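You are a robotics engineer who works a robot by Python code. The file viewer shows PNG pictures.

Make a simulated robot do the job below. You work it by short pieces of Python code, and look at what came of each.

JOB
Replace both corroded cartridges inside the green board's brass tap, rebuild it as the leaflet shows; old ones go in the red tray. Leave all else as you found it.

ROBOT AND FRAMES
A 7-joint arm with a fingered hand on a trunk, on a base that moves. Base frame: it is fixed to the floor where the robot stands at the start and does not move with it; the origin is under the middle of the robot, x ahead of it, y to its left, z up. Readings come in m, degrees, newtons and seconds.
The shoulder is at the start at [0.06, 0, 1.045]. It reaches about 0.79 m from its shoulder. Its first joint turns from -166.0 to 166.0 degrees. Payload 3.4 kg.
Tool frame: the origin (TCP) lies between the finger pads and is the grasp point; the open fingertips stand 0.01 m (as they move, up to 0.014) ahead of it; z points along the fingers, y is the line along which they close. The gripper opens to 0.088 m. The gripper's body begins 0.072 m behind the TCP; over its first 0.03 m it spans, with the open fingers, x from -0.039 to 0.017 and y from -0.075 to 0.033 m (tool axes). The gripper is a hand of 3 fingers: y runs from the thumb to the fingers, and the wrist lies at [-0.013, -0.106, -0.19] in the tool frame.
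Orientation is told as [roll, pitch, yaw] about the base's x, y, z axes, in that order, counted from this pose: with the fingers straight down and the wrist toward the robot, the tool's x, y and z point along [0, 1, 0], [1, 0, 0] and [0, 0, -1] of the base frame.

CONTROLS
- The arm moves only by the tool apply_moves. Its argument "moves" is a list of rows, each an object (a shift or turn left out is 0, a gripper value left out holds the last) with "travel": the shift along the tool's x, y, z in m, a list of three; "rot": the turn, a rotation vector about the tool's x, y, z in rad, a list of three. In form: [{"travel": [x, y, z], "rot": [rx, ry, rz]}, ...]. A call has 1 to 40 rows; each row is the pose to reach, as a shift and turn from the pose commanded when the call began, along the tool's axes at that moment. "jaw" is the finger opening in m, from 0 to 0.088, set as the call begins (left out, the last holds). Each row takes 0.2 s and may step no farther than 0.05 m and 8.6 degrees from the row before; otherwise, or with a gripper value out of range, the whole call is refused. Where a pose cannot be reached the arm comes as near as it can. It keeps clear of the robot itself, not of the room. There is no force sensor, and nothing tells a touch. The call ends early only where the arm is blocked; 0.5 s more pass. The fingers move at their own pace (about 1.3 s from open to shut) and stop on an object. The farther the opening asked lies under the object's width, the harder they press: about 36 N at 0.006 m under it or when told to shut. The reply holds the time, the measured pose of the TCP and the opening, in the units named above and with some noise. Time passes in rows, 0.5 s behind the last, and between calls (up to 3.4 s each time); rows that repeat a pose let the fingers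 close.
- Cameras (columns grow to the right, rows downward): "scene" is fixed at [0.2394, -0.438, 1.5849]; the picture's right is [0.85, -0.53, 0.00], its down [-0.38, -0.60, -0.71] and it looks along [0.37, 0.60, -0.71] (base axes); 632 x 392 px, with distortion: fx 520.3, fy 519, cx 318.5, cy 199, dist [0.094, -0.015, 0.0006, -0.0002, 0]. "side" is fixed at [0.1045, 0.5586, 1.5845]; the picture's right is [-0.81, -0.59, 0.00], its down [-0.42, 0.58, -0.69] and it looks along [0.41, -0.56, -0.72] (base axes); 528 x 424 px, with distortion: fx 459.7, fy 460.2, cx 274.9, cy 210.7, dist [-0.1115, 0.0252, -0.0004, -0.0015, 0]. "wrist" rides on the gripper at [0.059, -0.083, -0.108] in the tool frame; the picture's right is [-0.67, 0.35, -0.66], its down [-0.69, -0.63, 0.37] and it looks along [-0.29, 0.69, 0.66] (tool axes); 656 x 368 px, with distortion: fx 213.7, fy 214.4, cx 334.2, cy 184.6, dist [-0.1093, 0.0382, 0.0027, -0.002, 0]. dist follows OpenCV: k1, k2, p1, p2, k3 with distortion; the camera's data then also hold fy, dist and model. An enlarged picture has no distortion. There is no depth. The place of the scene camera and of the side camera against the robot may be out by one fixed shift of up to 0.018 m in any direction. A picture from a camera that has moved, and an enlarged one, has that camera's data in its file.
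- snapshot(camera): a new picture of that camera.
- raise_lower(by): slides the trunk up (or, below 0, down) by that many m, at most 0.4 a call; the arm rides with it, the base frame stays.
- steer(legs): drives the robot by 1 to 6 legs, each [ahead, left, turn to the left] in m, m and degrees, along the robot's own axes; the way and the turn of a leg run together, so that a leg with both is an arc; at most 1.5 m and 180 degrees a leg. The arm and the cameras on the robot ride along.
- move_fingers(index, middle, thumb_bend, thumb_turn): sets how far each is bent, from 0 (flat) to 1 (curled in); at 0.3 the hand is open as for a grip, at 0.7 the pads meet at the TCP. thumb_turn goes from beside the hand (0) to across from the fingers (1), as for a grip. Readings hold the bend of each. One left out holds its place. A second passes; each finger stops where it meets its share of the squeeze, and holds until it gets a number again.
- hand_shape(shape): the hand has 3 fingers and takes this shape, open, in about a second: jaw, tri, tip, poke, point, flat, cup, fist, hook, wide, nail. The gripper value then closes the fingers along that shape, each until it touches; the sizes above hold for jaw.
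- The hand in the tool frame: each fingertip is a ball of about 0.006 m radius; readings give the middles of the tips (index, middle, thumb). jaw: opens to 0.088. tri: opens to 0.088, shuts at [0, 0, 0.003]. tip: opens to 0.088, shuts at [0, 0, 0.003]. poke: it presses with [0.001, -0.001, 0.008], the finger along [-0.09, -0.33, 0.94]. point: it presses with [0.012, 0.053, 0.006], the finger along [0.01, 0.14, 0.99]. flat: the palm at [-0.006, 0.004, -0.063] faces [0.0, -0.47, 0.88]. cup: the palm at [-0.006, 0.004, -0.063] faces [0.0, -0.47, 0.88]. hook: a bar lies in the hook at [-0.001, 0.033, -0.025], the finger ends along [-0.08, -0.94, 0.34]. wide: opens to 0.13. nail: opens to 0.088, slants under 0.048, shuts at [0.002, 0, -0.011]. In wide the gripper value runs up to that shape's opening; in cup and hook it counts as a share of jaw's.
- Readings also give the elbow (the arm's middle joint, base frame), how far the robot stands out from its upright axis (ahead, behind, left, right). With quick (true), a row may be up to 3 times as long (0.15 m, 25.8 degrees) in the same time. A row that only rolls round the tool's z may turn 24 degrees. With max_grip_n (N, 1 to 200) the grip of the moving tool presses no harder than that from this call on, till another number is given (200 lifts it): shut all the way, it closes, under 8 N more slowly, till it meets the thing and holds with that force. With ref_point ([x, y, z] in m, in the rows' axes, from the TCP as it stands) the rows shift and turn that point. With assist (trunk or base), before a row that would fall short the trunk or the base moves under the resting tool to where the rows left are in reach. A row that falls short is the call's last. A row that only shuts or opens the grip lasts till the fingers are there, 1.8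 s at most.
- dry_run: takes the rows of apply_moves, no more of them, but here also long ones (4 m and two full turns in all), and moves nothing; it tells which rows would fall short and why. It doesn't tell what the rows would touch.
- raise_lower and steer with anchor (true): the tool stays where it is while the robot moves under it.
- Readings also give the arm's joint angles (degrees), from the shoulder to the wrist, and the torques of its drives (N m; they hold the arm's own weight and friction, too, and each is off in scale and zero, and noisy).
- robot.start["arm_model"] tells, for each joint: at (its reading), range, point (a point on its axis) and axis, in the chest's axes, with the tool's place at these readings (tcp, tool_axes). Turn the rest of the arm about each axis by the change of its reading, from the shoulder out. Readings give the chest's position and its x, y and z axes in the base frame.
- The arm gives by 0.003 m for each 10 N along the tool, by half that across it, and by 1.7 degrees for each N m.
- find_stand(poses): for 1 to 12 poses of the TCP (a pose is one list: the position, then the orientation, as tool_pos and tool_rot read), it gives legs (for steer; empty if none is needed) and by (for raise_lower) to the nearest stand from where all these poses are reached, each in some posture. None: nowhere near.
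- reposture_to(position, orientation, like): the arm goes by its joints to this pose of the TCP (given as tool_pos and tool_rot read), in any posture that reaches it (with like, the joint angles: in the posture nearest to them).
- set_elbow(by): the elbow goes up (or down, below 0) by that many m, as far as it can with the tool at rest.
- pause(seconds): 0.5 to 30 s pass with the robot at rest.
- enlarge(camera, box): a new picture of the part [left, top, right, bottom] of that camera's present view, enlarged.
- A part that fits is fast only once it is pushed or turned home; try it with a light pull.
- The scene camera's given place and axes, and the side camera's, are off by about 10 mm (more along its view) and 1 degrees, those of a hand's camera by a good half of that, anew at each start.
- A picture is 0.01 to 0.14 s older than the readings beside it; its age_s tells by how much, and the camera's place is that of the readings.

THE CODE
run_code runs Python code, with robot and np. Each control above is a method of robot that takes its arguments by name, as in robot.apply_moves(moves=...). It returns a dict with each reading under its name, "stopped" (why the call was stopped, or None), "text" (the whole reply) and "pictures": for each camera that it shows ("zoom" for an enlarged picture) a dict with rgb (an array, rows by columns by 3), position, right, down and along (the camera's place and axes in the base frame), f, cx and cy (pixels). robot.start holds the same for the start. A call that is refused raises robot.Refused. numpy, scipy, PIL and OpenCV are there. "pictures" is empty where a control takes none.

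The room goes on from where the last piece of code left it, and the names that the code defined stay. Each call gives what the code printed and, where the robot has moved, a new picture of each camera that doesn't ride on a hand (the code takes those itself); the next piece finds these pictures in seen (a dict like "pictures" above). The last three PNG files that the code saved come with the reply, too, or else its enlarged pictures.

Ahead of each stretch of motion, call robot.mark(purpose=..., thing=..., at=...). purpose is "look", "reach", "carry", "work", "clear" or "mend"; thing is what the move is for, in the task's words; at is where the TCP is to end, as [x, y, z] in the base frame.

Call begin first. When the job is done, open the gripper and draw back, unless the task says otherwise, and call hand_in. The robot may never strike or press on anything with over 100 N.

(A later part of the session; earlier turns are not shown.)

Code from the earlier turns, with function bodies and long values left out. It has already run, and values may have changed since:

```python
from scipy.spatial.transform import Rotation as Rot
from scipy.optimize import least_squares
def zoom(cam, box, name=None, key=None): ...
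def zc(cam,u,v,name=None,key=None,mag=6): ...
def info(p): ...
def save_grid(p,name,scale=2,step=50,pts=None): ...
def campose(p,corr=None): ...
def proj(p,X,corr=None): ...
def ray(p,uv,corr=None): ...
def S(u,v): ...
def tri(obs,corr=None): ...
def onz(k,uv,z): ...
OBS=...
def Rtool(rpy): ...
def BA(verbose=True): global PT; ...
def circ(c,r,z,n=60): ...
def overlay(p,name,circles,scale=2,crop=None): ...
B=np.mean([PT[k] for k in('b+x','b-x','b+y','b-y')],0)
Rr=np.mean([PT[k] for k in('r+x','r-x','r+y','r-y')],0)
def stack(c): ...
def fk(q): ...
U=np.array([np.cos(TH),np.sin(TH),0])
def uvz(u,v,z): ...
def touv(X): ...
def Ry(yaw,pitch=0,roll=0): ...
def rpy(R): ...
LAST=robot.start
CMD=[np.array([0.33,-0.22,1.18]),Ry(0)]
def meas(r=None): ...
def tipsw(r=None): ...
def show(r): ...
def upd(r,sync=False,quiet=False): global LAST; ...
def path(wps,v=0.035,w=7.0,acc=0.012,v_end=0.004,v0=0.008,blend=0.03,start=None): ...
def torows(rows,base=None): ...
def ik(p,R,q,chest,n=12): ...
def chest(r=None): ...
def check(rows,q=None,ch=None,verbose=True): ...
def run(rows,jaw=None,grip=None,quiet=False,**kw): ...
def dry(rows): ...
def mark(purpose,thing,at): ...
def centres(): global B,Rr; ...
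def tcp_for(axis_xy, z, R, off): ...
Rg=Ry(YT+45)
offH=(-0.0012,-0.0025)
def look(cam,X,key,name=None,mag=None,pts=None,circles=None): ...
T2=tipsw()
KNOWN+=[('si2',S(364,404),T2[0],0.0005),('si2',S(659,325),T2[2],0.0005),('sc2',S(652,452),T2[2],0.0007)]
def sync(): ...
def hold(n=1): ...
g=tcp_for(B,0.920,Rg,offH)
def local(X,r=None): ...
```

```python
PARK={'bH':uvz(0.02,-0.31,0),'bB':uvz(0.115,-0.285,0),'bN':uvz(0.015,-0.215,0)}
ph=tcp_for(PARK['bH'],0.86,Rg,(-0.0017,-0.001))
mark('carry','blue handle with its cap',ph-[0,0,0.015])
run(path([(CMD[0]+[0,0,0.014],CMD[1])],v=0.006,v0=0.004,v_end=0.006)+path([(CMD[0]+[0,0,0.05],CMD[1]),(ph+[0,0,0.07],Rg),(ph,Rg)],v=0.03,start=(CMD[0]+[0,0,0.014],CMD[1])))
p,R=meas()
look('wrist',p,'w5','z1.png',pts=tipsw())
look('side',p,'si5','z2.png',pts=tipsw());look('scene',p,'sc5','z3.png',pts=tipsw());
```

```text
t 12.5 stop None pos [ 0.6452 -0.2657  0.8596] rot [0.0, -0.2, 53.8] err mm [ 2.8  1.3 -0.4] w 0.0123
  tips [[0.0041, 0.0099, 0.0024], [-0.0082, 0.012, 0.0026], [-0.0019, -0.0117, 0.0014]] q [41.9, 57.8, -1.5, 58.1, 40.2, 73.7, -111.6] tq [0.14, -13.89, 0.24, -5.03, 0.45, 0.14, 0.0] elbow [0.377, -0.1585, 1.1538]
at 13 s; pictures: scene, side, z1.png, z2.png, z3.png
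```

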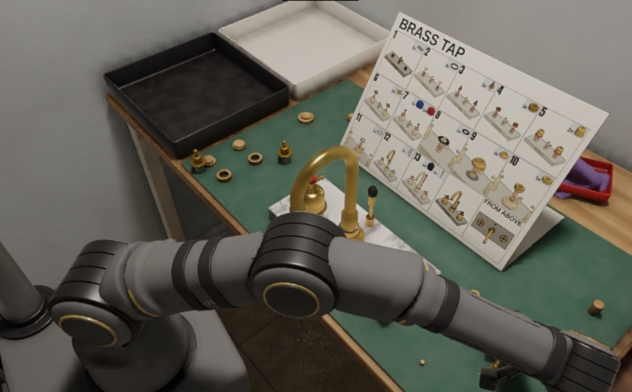

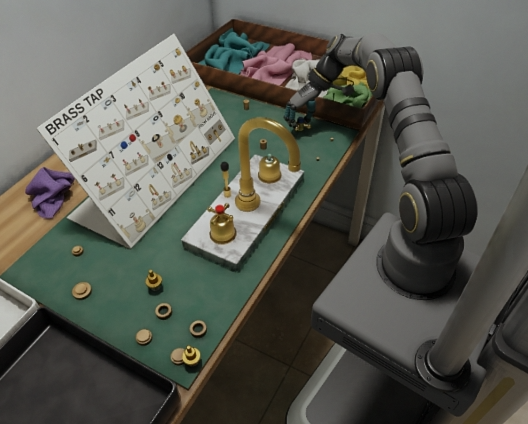

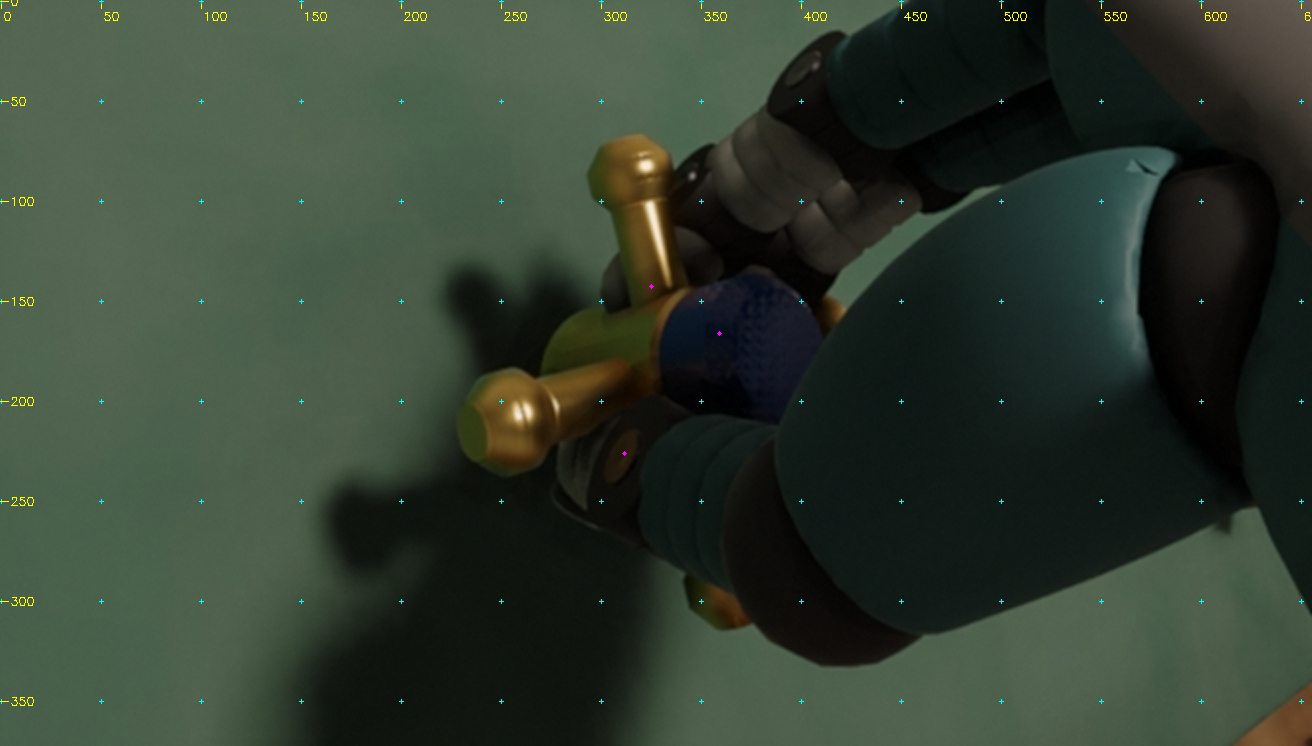

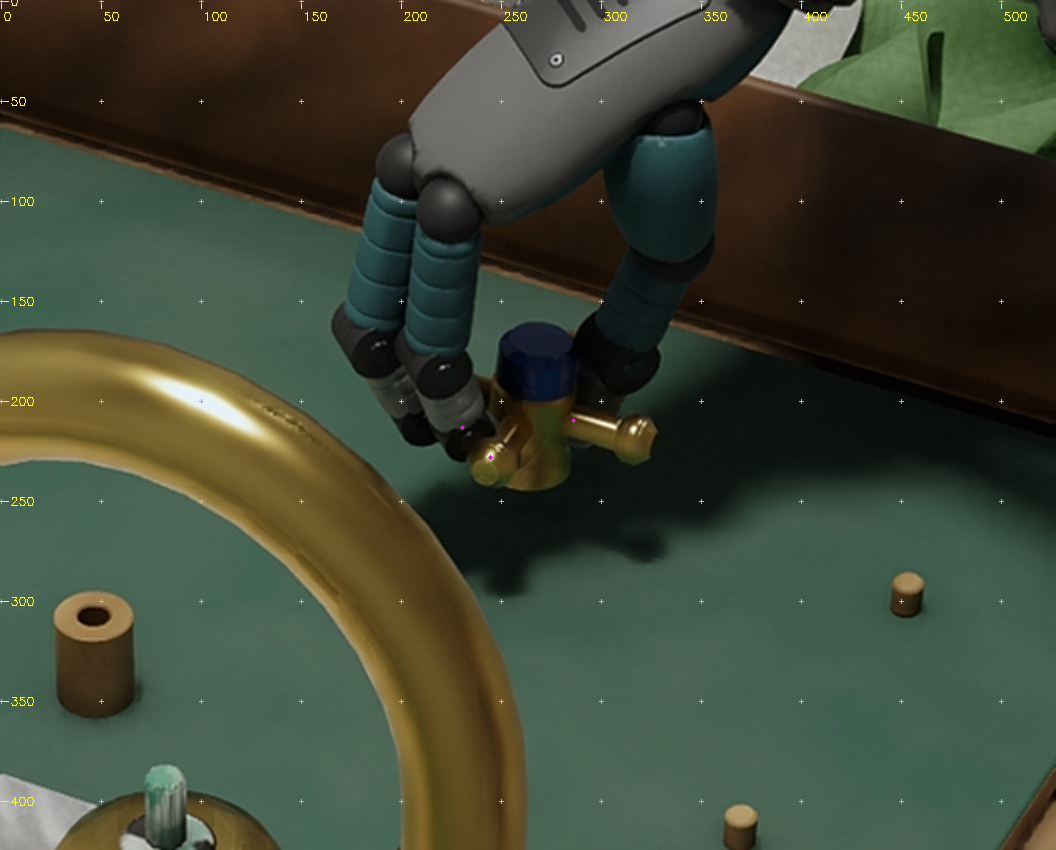

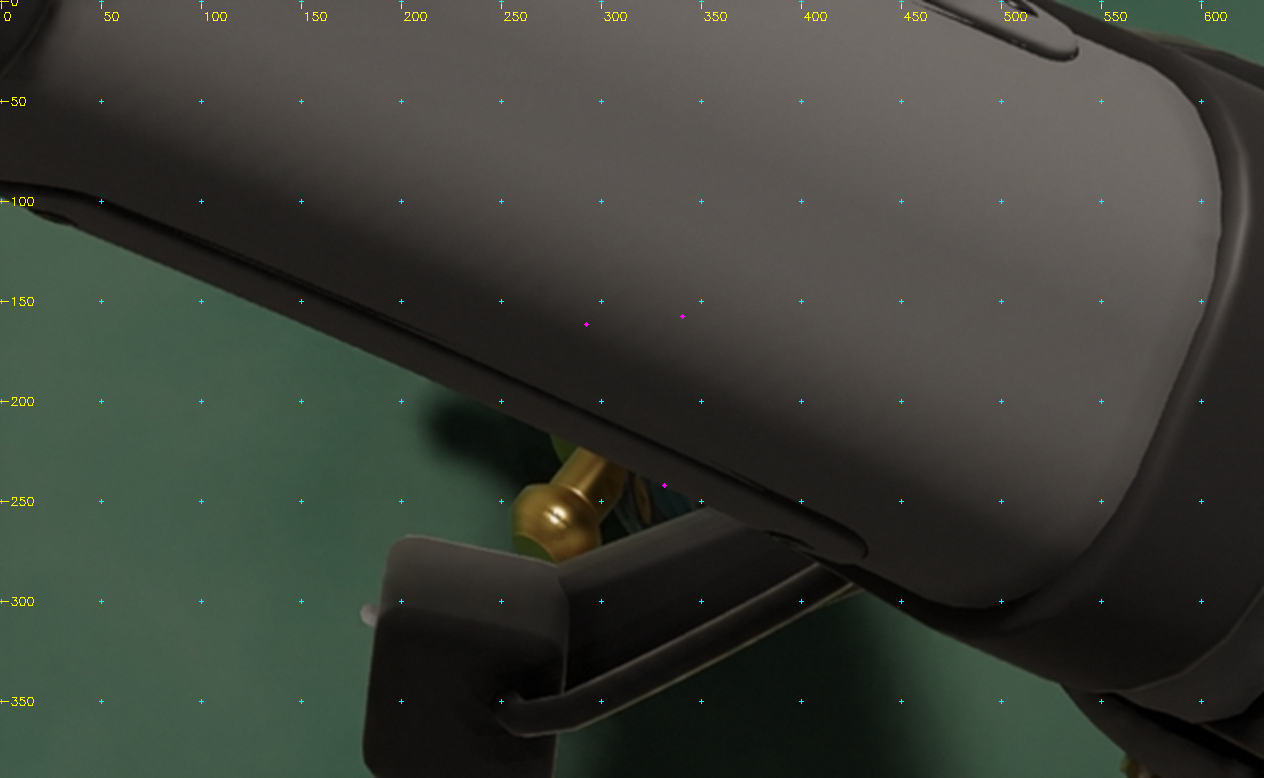

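```python
a,e=tri([('w5',S(509,421)),('si5',S(636,439))]); print('-x ball',a,e)
b,e=tri([('w5',S(631,173)),('si5',S(494,461))]); print('+y ball',b,e)
c,e=tri([('w5',S(783,350)),('si5',S(537,343))]); print('cap',c,e)
def fitcirc(obs,c0,r0,z0,free='xyzr'):
    # obs: list of (pic, [(u,v) scaled px]) on a horizontal circle
    x0={'x':c0[0],'y':c0[1],'z':z0,'r':r0}
    def res(x):
        d=dict(x0); d.update(zip(free,x)); out=[]
        for k,pts in obs:
            for q in pts:
                X=onz(k,S(*q),d['z']); out.append((np.hypot(X[0]-d['x'],X[1]-d['y'])-d['r'])*1000)
        return out
    s=least_squares(res,[x0[f] for f in free],x_scale=0.001); d=dict(x0); d.update(zip(free,s.x)); return {k:round(float(v),4) for k,v in d.items()},np.round(s.fun,2)
print('tube top',fitcirc([('si5',[(54,617),(133,617),(94,591),(94,641)])],PT['tube'],0.008,PT['tube'][2],'xyr'))
print('tube bot',fitcirc([('si5',[(95,717)])],PT['tube'],0.0085,0.83,'z'))
print('ring top',fitcirc([('sc_cart0',[(353,565),(526,553),(445,498),(436,618)])],PT['ring1'],0.014,PT['ring1'][2],'xyr'))
print('ring bot',fitcirc([('sc_cart0',[(440,661)])],PT['ring1'],0.0145,0.83,'z'))
print('hub bot',fitcirc([('si5',[(530,490)])],c,0.0095,0.845,'z'))
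print('old hub bot',fitcirc([('sc_blue0',[(652,359)])],B,0.0095,0.905,'z'),fitcirc([('si_red0',[(522,404)])],Rr,0.0095,0.905,'z'))
```

```text
-x ball [ 0.6213 -0.2734  0.8625] 0.0001223051385922679
+y ball [ 0.6392 -0.2441  0.8662] 0.00033563303349776115
cap [ 0.6455 -0.2691  0.8805] 3.415197882233706e-05
tube top ({'x': 0.6897, 'y': -0.1654, 'z': 0.8509, 'r': 0.0086}, array([-0.07, -0.07,  0.07,  0.07]))
tube bot ({'x': 0.6899, 'y': -0.1653, 'z': 0.8299, 'r': 0.0085}, array([-0.]))
ring top ({'x': 0.4667, 'y': 0.3227, 'z': 0.8411, 'r': 0.0149}, array([-0.03, -0.03,  0.03,  0.03]))
ring bot ({'x': 0.4663, 'y': 0.3226, 'z': 0.8307, 'r': 0.0145}, array([0.]))
hub bot ({'x': 0.6455, 'y': -0.2691, 'z': 0.8479, 'r': 0.0095}, array([-0.]))
old hub bot ({'x': 0.5939, 'y': -0.0651, 'z': 0.9039, 'r': 0.0095}, array([0.])) ({'x': 0.5644, 'y': 0.136, 'z': 0.9043, 'r': 0.0095}, array([0.]))
at 13 s; pictures: none, as the robot has not moved
```

```python
MAT=0.830
def about(pose,piv,rv,shift=(0,0,0)):
    Q=Rot.from_rotvec(np.radians(rv)).as_matrix(); return (piv+Q@(pose[0]-piv)+np.array(shift),Q@pose[1])
piv=np.array([0.6455,-0.266,0.8479])-(meas()[0]-CMD[0])
tgt=about(CMD,piv,-6.5*U,(0,0,-0.0180))
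run(path([tgt],v=0.008,v0=0.005,v_end=0.002))
mark('clear','blue handle with its cap',CMD[0]+[0,0,0.05])
run(hold(),jaw=0.05)
p,R=meas()
look('wrist',p,'w6','z1.png',pts=tipsw())
look('side',p,'si6','z2.png',pts=tipsw());
```

```text
t 13.6 stop None pos [ 0.6453 -0.2662  0.8423] rot [-4.5, 4.5, 53.8] err mm [ 3.1 -0.5  0.4] w 0.0121
  tips [[0.007, 0.0092, 0.0013], [-0.0069, 0.0107, 0.0028], [0.0004, -0.0124, 0.002]] q [39.6, 54.3, -2.1, 66.5, 39.1, 64.0, -115.4] tq [-0.09, -14.28, -0.11, -4.69, 0.28, 0.08, 0.02] elbow [0.3771, -0.1455, 1.167]
t 15.7 stop None pos [ 0.645  -0.2664  0.8428] rot [-4.5, 4.4, 53.8] err mm [ 2.8 -0.7  0.9] w 0.0505
  tips [[0.0036, 0.0337, 0.0028], [-0.0088, 0.0308, 0.0028], [-0.0003, -0.0319, 0.0018]] q [39.7, 54.3, -2.1, 66.4, 39.1, 64.1, -115.4] tq [0.13, -12.57, 0.17, -3.97, 0.18, 0.06, 0.02] elbow [0.3771, -0.1455, 1.167]
at 16 s; pictures: scene, side, z1.png, z2.png
```

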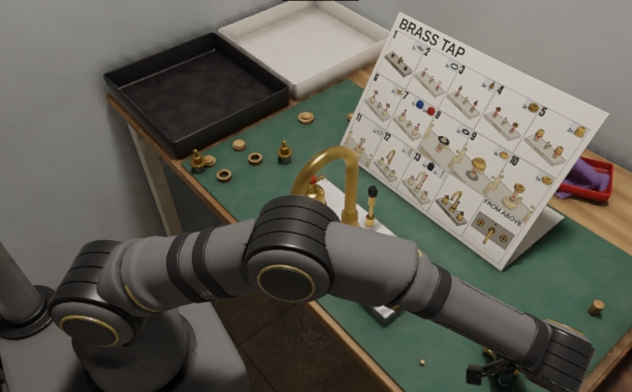

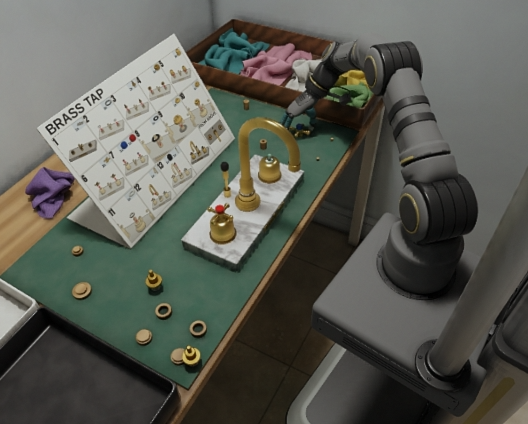

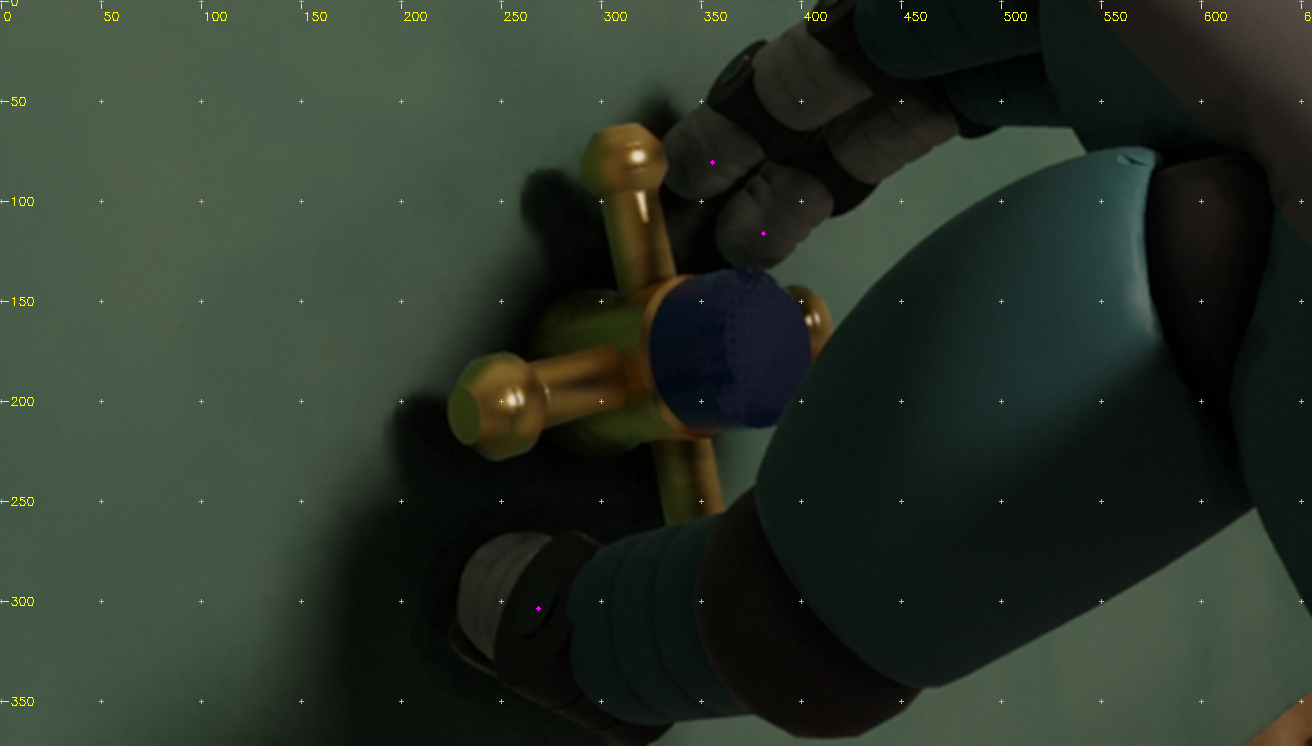

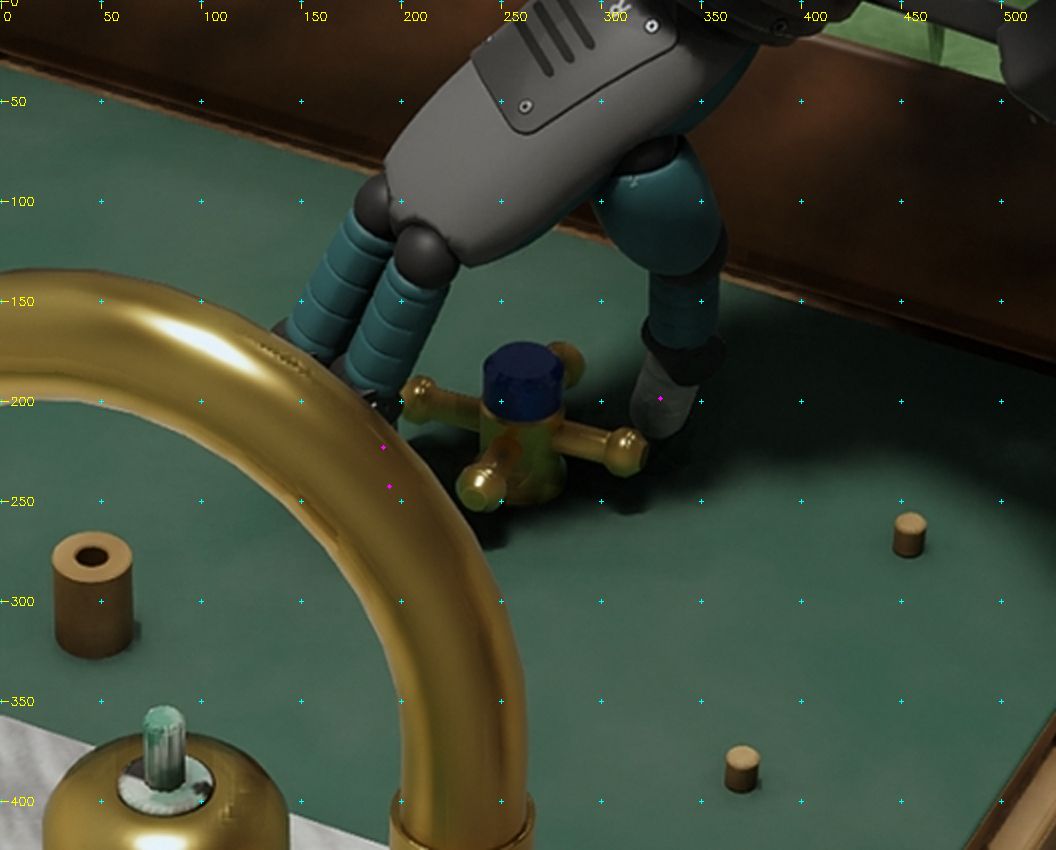

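```python
for n,o in {'pb-x':[('w6',S(499,406)),('si6',S(625,451))],'pb+y':[('w6',S(625,164)),('si6',S(481,486))]}.items(): print(n,*tri(o))
Rb=Ry(25); offC=(-0.001,0.0)
gb=tcp_for(B,0.882,Rb,offC)
mark('reach','blue side bell cover',gb)
rows=path([(CMD[0]+[0,0,0.06],CMD[1]),(np.array([0.62,-0.17,0.96]),Ry(38)),(gb+[0,0,0.085],Rb),(gb+[0,0,0.015],Rb)]); check(rows)
run(rows,jaw=0.066)
look('wrist',B-[0,0,0.03],'w7','z1.png',pts=tipsw(),circles=[circ(B,0.0275,0.8585),circ(B,0.0035,0.921,12)])
look('scene',B-[0,0,0.03],'sc7','z2.png',pts=tipsw());
```

```text
pb-x [ 0.6221 -0.2719  0.8432] 0.00033658719832148023
pb+y [ 0.6406 -0.2423  0.8437] 0.00027047147487190384
rows 13 clear {'spout': (0.024, 12, 9), 'leaf': (0.121, 0, 1), 'knob': (0.06, 12, 1)} ikerr 0.0002 q [ 25.  13.   4. 124.  60.  29. -98.] elbow [ 0.2826 -0.0366  1.292 ]
t 18.9 stop None pos [ 0.5956 -0.0643  0.8955] rot [-0.2, -0.1, 25.2] err mm [ 2.1 -0.1 -1.5] w 0.0636
  tips [[0.0047, 0.0381, 0.0035], [-0.009, 0.0392, 0.0036], [0.0005, -0.0398, 0.0017]] q [26.7, 13.1, 5.2, 124.1, 59.9, 29.1, -97.4] tq [-0.01, -8.09, 0.3, -3.99, 0.29, -0.04, 0.05] elbow [0.2838, -0.0387, 1.2909]
at 19 s; pictures: scene, side, z1.png, z2.png
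```

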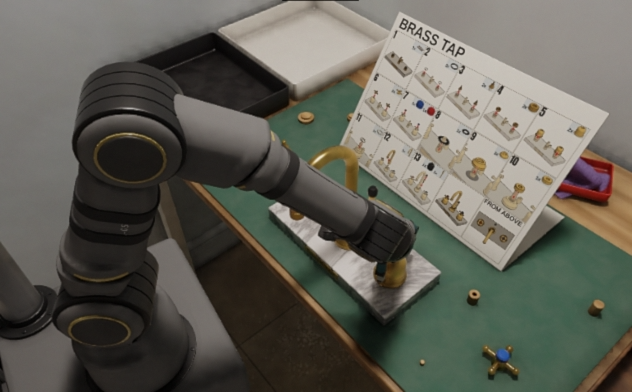

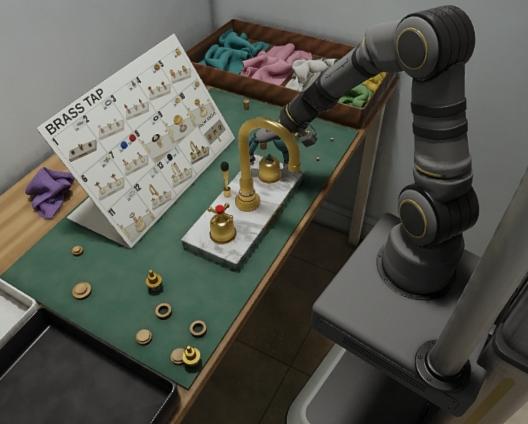

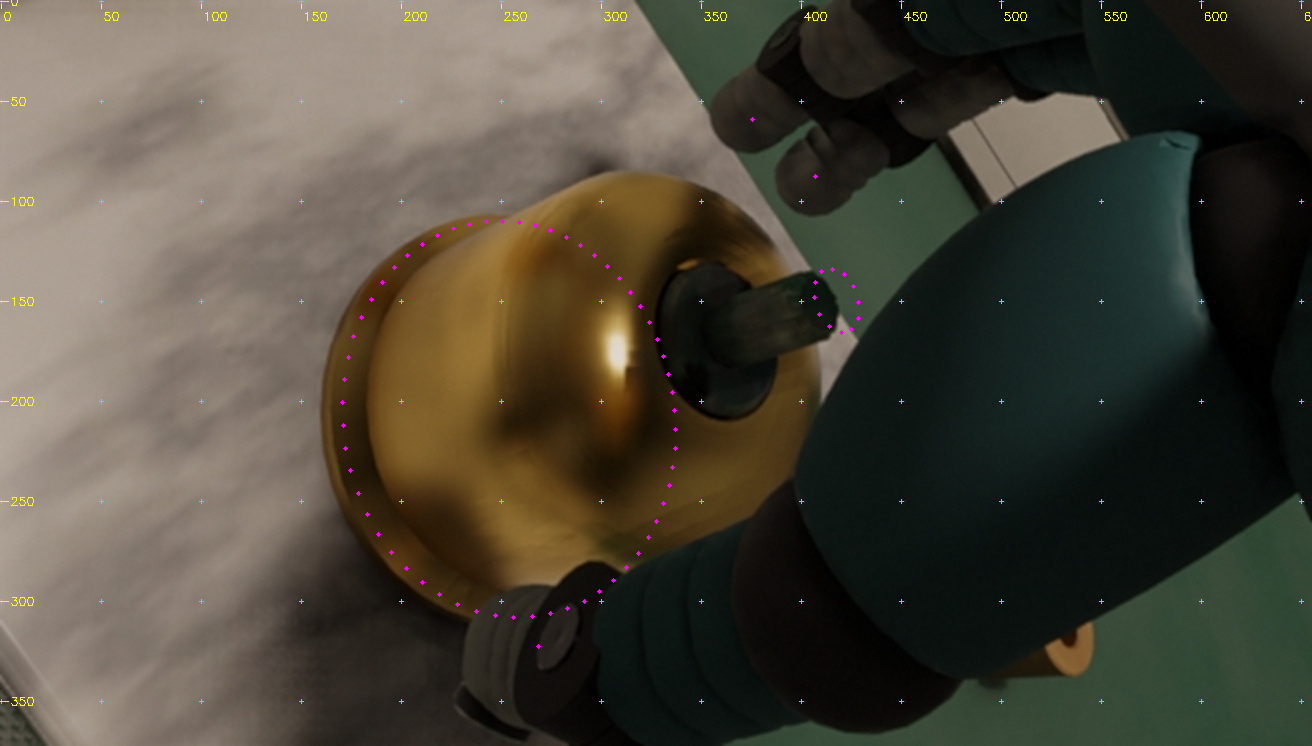

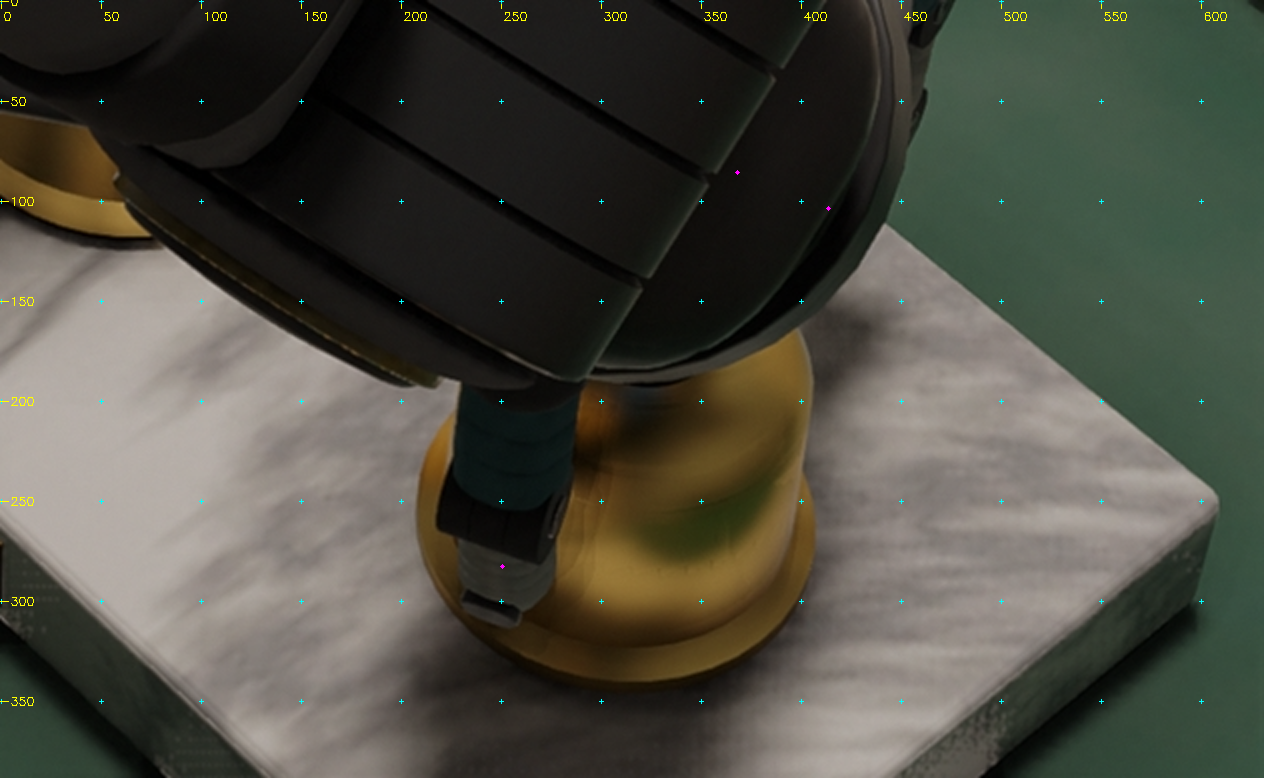

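```python
def err(): return meas()[0]-CMD[0]
def fine(p,R=None,v=0.008,k=1.0,**kw):
    R=CMD[1] if R is None else R
    return run(path([(np.array(p)-k*err(),R)],v=v,v0=0.005,v_end=0.002),**kw)
fine(gb)
run(hold(),jaw=0.0,grip=20)
G={}; G['bB']=dict(pos=meas()[0],rot=LAST['tool_rot'],tips=LAST['fingertips'],axis=local([B[0],B[1],0.856])); print(G['bB'])
mark('work','blue side bell cover: lift it off',CMD[0]+[0,0,0.006])
run(path([(CMD[0]+[0,0,0.006],CMD[1])],v=0.003,v0=0.003,v_end=0.003))
look('scene',B-[0,0,0.03],'sc8','z1.png');look('side',B-[0,0,0.03],'si8','z2.png');
```

```text
t 19.9 stop None pos [ 0.5919 -0.0642  0.8812] rot [-0.1, -0.1, 25.2] err mm [ 0.5 -0.2 -2.3] w 0.0636
  tips [[0.0047, 0.0381, 0.0035], [-0.009, 0.0392, 0.0036], [0.0005, -0.0398, 0.0017]] q [27.7, 14.8, 6.1, 125.1, 63.7, 27.8, -102.1] tq [0.57, -7.23, 0.41, -3.95, 0.27, -0.01, 0.01] elbow [0.2901, -0.0402, 1.2898]
t 21.4 stop None pos [ 0.5917 -0.0643  0.8811] rot [-0.2, -0.1, 25.2] err mm [ 0.3 -0.3 -2.4] w 0.0414
  tips [[0.0043, 0.0277, 0.0032], [-0.0082, 0.0282, 0.0038], [0.0009, -0.0252, 0.0019]] q [27.7, 14.8, 6.1, 125.1, 63.7, 27.8, -102.2] tq [0.19, -7.78, 0.39, -4.34, 0.31, 0.06, 0.0] elbow [0.2901, -0.0402, 1.2898]
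{'pos': array([ 0.5917, -0.0643,  0.8811]), 'rot': [-0.2, -0.1, 25.2], 'tips': [[0.0043, 0.0277, 0.0032], [-0.0082, 0.0282, 0.0038], [0.0009, -0.0252, 0.0019]], 'axis': array([-0.0016,  0.0017,  0.0251])}
t 22.4 stop None pos [ 0.5928 -0.0642  0.8876] rot [-0.2, -0.1, 25.2] err mm [ 1.4 -0.2 -1.9] w 0.0388
  tips [[0.005, 0.0273, 0.0029], [-0.01, 0.0264, 0.0031], [0.0001, -0.0266, 0.0023]] q [27.3, 14.0, 5.7, 124.9, 62.3, 28.3, -100.3] tq [-0.01, -8.89, 0.05, -5.03, 0.21, 0.22, 0.1] elbow [0.2835, -0.0405, 1.2883]
at 22 s; pictures: scene, side, z1.png, z2.png
```

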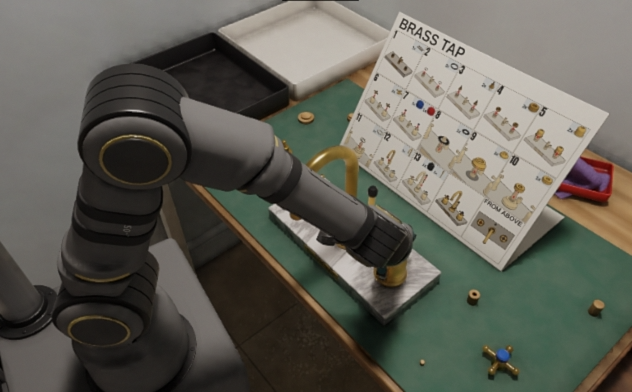

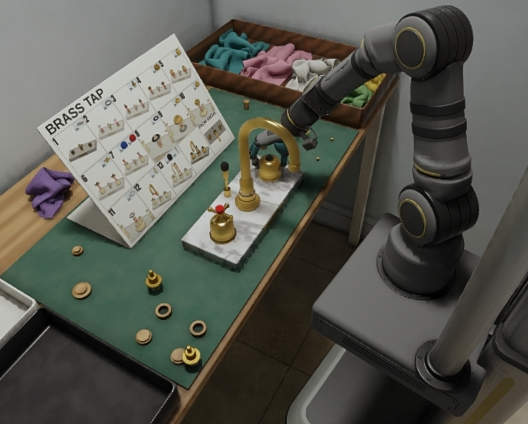

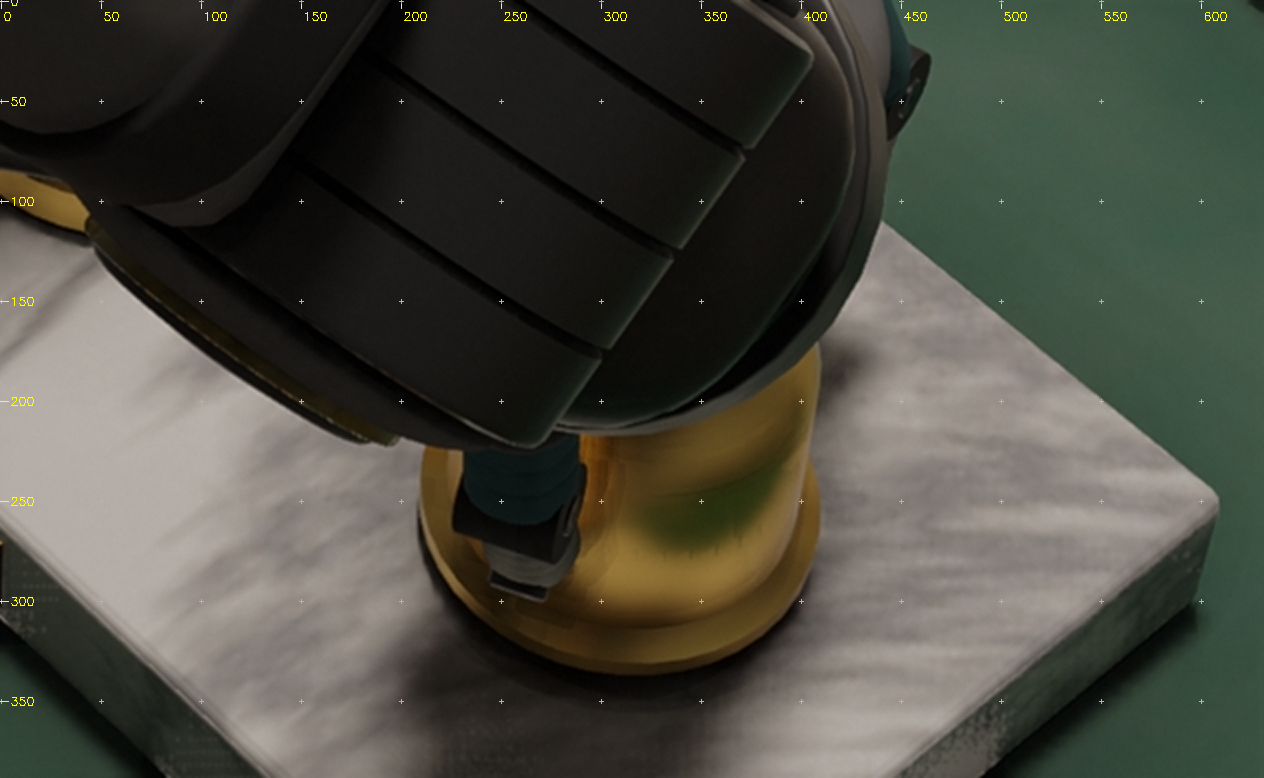

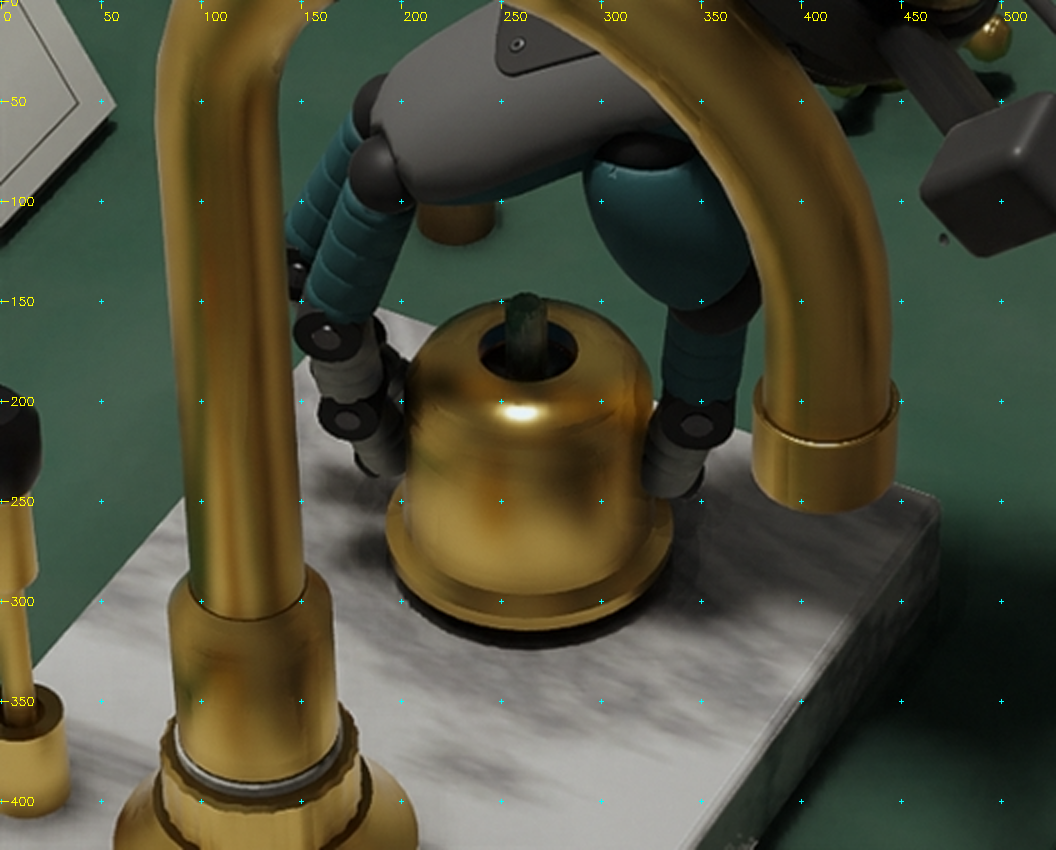

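```python
Rp=Ry(15)
pb=tcp_for(PARK['bB'],MAT+0.0251,Rp,offC)
mark('carry','blue side bell cover',pb)
up=CMD[0]+[0,0,0.06]
rows=path([(up,CMD[1]),(up+[0,0,0.03],CMD[1]),(pb+[0,0,0.09],Rp),(pb+[0,0,0.008],Rp)],v=0.03,acc=0.006,v0=0.006,blend=0.025); check(rows)
print([np.round(touv(p),3) for p,R in rows])
run(rows)
look('scene',B-[0,0,0.03],'sc9','z1.png');look('side',B-[0,0,0.03],'si9','z2.png');
look('side',meas()[0],'si9b','z3.png',pts=tipsw());
```

```text
rows 18 clear {'spout': (0.024, 2, 9), 'leaf': (0.056, 17, 1), 'knob': (0.06, 2, 1)} ikerr 0.0002 q [ 31.  52.  -1.  68.  43.  41. -75.] elbow [ 0.3924 -0.1159  1.1789]
[array([-0.001, -0.1  ,  0.898]), array([-0.001, -0.1  ,  0.912]), array([-0.001, -0.1  ,  0.931]), array([-0.001, -0.1  ,  0.956]), array([ 0.007, -0.112,  0.975]), array([ 0.022, -0.136,  0.973]), array([ 0.037, -0.16 ,  0.968]), array([ 0.052, -0.184,  0.964]), array([ 0.067, -0.208,  0.959]), array([ 0.082, -0.232,  0.955]), array([ 0.097, -0.255,  0.95 ]), array([ 0.109, -0.275,  0.941]), array([ 0.115, -0.284,  0.923]), array([ 0.115, -0.284,  0.905]), array([ 0.115, -0.284,  0.889]), array([ 0.115, -0.284,  0.877]), array([ 0.115, -0.284,  0.869]), array([ 0.115, -0.284,  0.863])]
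t 26.5 stop None pos [ 0.7361 -0.228   0.8641] rot [0.0, 0.3, 15.4] err mm [2.9 1.1 1. ] w 0.038
  tips [[0.005, 0.0273, 0.0029], [-0.01, 0.0264, 0.0031], [0.0002, -0.0252, 0.0021]] q [31.4, 52.3, -0.6, 67.2, 42.2, 41.6, -74.7] tq [0.31, -14.5, 0.42, -5.44, 0.43, -0.22, 0.02] elbow [0.3921, -0.1187, 1.1756]
at 27 s; pictures: scene, side, z1.png, z2.png, z3.png
```

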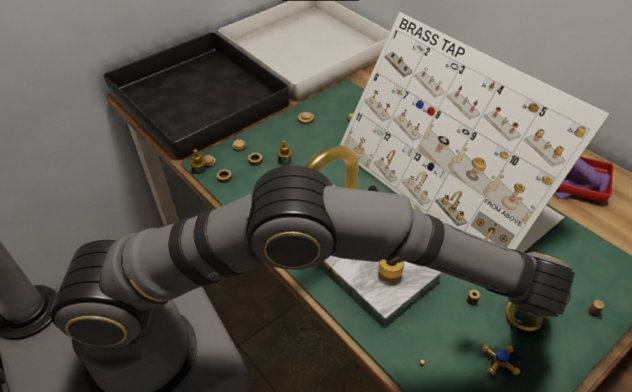

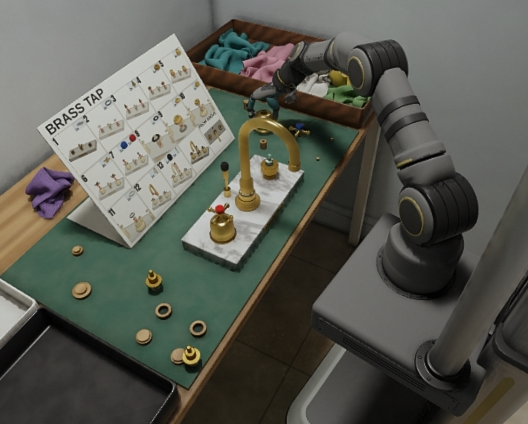

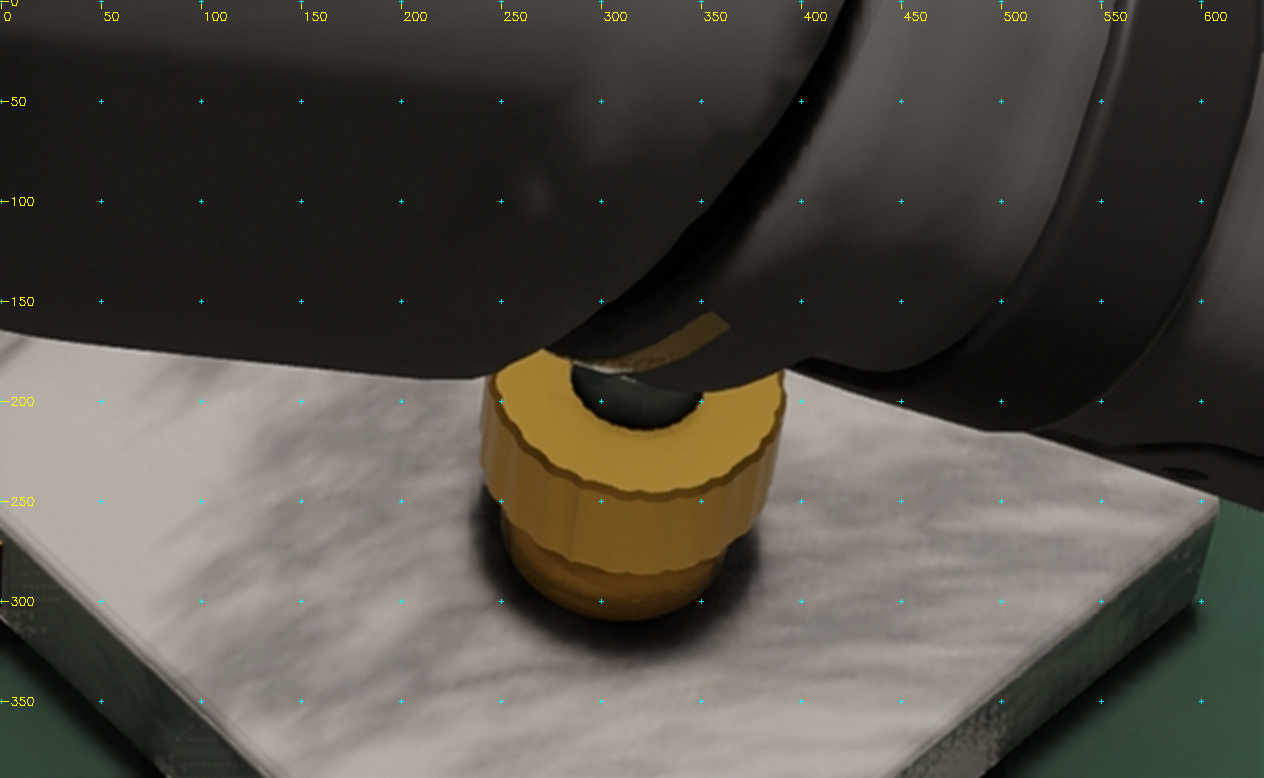

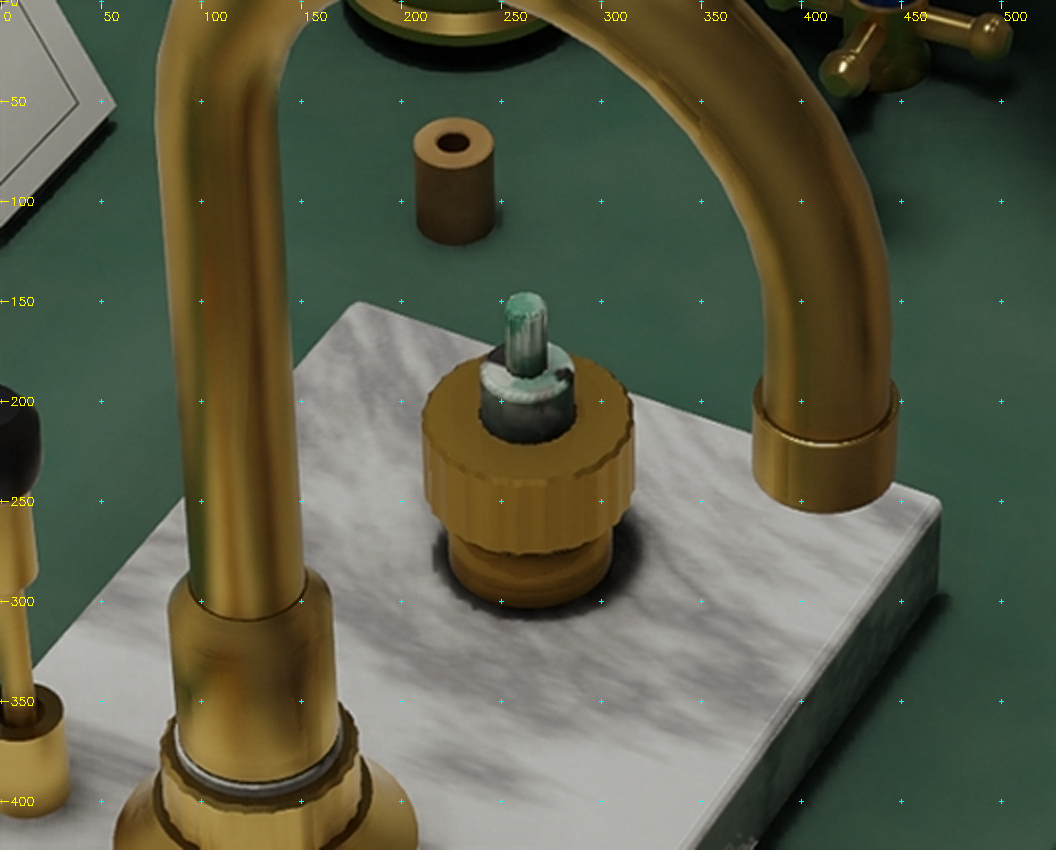

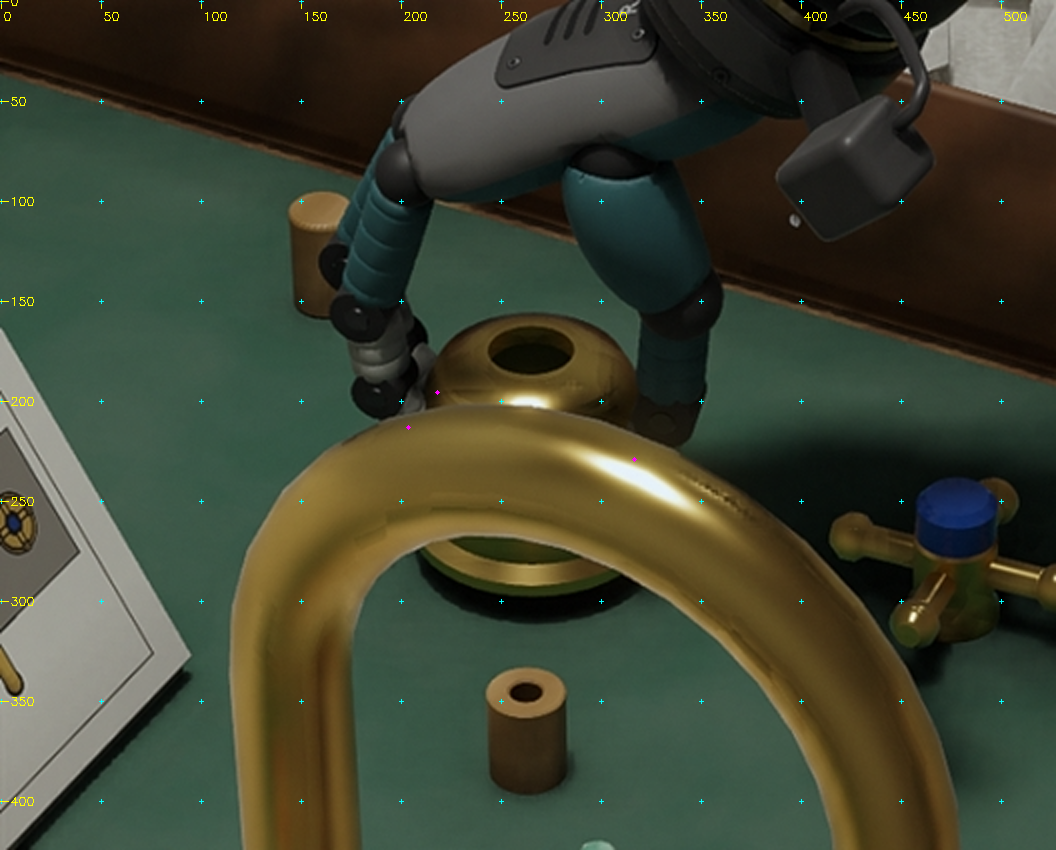

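```python
run(path([(CMD[0]-[0,0,meas()[0][2]-(MAT+0.0251-0.0005)],CMD[1])],v=0.005,v0=0.004,v_end=0.002))
PARK['bB_tcp']=meas()[0].copy(); PARK['bB_cmd']=(CMD[0].copy(),CMD[1].copy())
mark('clear','blue side bell cover',CMD[0]+[0,0,0.06])
run(hold(),jaw=0.064)
print('nut top outer',fitcirc([('si9',[(421,425),(635,425),(527,485)]),('sc9',[(486,390),(787,398),(640,500)])],B,0.02,0.89,'xyzr'))
print('nut top',fitcirc([('si9',[(527,477)]),('sc9',[(640,491)])],B,0.0195,0.89,'z'))
print('nut bot',fitcirc([('si9',[(527,555)]),('sc9',[(632,574)])],B,0.0205,0.87,'z'))
print('body',fitcirc([('si9',[(449,550),(612,548),(530,608)]),('sc9',[(620,621)])],B,0.016,0.856,'zr'))
print('cart shoulder',fitcirc([('si9',[(479,374),(574,374),(526,406)])],B,0.009,0.903,'zr'))
print('stem top',fitcirc([('si9',[(526,292)])],B,0.0035,0.92,'z'))
```

```text
t 27.4 stop None pos [ 0.736  -0.2278  0.855 ] rot [0.0, 0.2, 15.4] err mm [2.8 1.3 1.4] w 0.038
  tips [[0.005, 0.0273, 0.0029], [-0.01, 0.0264, 0.0031], [0.0002, -0.0252, 0.0021]] q [31.6, 53.3, -0.2, 67.1, 42.5, 40.8, -75.4] tq [0.45, -12.89, 0.32, -4.79, 0.26, -0.21, -0.01] elbow [0.394, -0.1191, 1.1726]
t 28.6 stop None pos [ 0.7344 -0.2286  0.852 ] rot [0.0, 0.3, 15.5] err mm [ 1.2  0.5 -1.6] w 0.0654
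  tips [[0.0066, 0.038, 0.0026], [-0.0086, 0.0394, 0.0026], [0.0005, -0.0394, 0.0031]] q [31.6, 53.5, -0.1, 67.2, 42.5, 40.7, -75.5] tq [0.15, -13.79, 0.2, -5.01, 0.28, -0.11, 0.02] elbow [0.3967, -0.1214, 1.1729]
nut top outer ({'x': 0.5938, 'y': -0.065, 'z': 0.8935, 'r': 0.0207}, array([ 0.07, -0.15, -0.1 ,  0.11, -0.08,  0.16]))
nut top ({'x': 0.5939, 'y': -0.0651, 'z': 0.8942, 'r': 0.0195}, array([-0.25,  0.39]))
nut bot ({'x': 0.5939, 'y': -0.0651, 'z': 0.8755, 'r': 0.0205}, array([ 0.03, -0.04]))
body ({'x': 0.5939, 'y': -0.0651, 'z': 0.8576, 'r': 0.016}, array([ 0.16, -0.16,  0.01, -0.01]))
cart shoulder ({'x': 0.5939, 'y': -0.0651, 'z': 0.903, 'r': 0.009}, array([ 0.23, -0.24,  0.01]))
stem top ({'x': 0.5939, 'y': -0.0651, 'z': 0.9203, 'r': 0.0035}, array([-0.]))
at 29 s; pictures: scene, side
```

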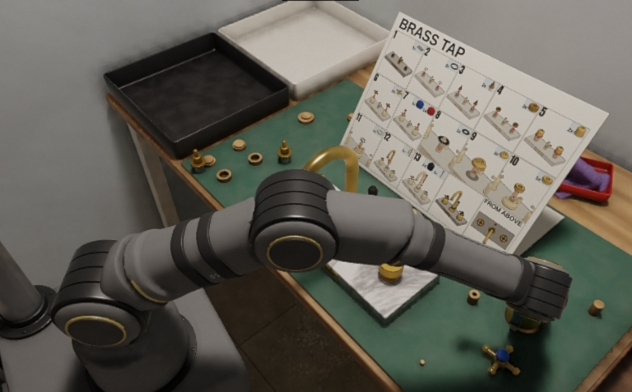

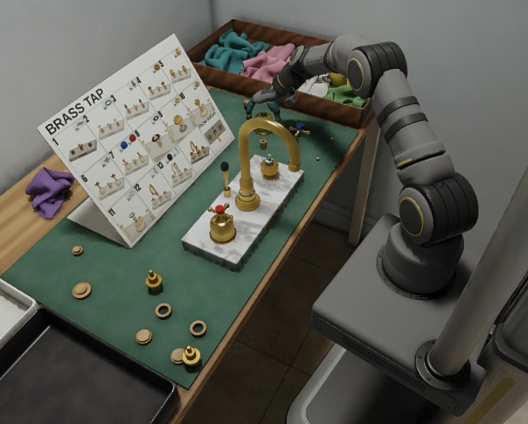

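```python
Rn=Ry(20)
gn=tcp_for(B,0.8875,Rn,offC)
mark('reach','blue side nut',gn)
rows=path([(CMD[0]+[0,0,0.085],CMD[1]),(gn+[0,0,0.085],Rn),(gn+[0,0,0.012]-[0.0015,0,-0.001],Rn)]); q,_,_=check(rows)
turn=[(tcp_for(B,0.8875,Ry(y),offC),Ry(y)) for y in np.arange(20,171,7.5)]
for k in (8,12,14,16,18,20): print(20+7.5*k,end=' '); check(turn[:k+1],q=q)
run(rows)
look('wrist',B-[0,0,0.03],'w10','z1.png',pts=tipsw(),circles=[circ(B,0.0207,0.8935),circ(B,0.0035,0.9203,12)]);
look('scene',PARK['bB']+[0,0,0.85],'sc10','z2.png');
```

```text
rows 13 clear {'spout': (0.014, 12, 9), 'leaf': (0.057, 0, 1), 'knob': (0.063, 12, 1)} ikerr 0.0 q [ 26.  11.   6. 127.  60.  26. -93.] elbow [ 0.2742 -0.0322  1.2944]
80.0 rows 9 clear {'spout': (0.014, 0, 9), 'leaf': (0.127, 0, 1), 'knob': (0.046, 7, 1)} ikerr 0.0 q [  30.   31.    7.   99.   36.   65. -124.] elbow [ 0.3444 -0.0766  1.2499]
110.0 rows 13 clear {'spout': (0.014, 0, 9), 'leaf': (0.127, 0, 1), 'knob': (0.046, 7, 1)} ikerr 0.0 q [  27.   40.    9.   84.   23.   81. -137.] elbow [ 0.3756 -0.0815  1.2217]
125.0 rows 15 clear {'spout': (0.014, 0, 9), 'leaf': (0.127, 0, 1), 'knob': (0.046, 7, 1)} ikerr 0.0 q [  25.   44.   10.   78.   16.   88. -145.] elbow [ 0.3888 -0.0785  1.209 ]
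140.0 rows 17 clear {'spout': (0.014, 0, 9), 'leaf': (0.127, 0, 1), 'knob': (0.046, 7, 1)} ikerr 0.0 q [  22.   47.   11.   73.    8.   94. -153.] elbow [ 0.3995 -0.0723  1.1989]
155.0 rows 19 clear {'spout': (0.014, 0, 9), 'leaf': (0.116, 18, 8), 'knob': (0.046, 7, 1)} ikerr 0.0 q [  19.   48.   13.   71.    1.   97. -163.] elbow [ 0.4068 -0.0638  1.193 ]
170.0 rows 21 clear {'spout': (0.014, 0, 9), 'leaf': (0.108, 20, 8), 'knob': (0.046, 7, 1)} ikerr 0.0021 q [  18.   49.   15.   70.   -8.   99. -172.] elbow [ 0.4098 -0.0568  1.1915]
t 31.7 stop None pos [ 0.5931 -0.0641  0.8999] rot [0.2, 0.0, 20.1] err mm [ 1.   0.  -0.6] w 0.0657
  tips [[0.0066, 0.038, 0.0026], [-0.0089, 0.0378, 0.0029], [0.0005, -0.0394, 0.0031]] q [24.6, 10.9, 4.0, 126.3, 60.9, 26.0, -93.1] tq [0.6, -6.79, 0.3, -4.02, 0.24, -0.06, 0.03] elbow [0.2765, -0.0308, 1.2944]
at 32 s; pictures: scene, side, z1.png, z2.png
```

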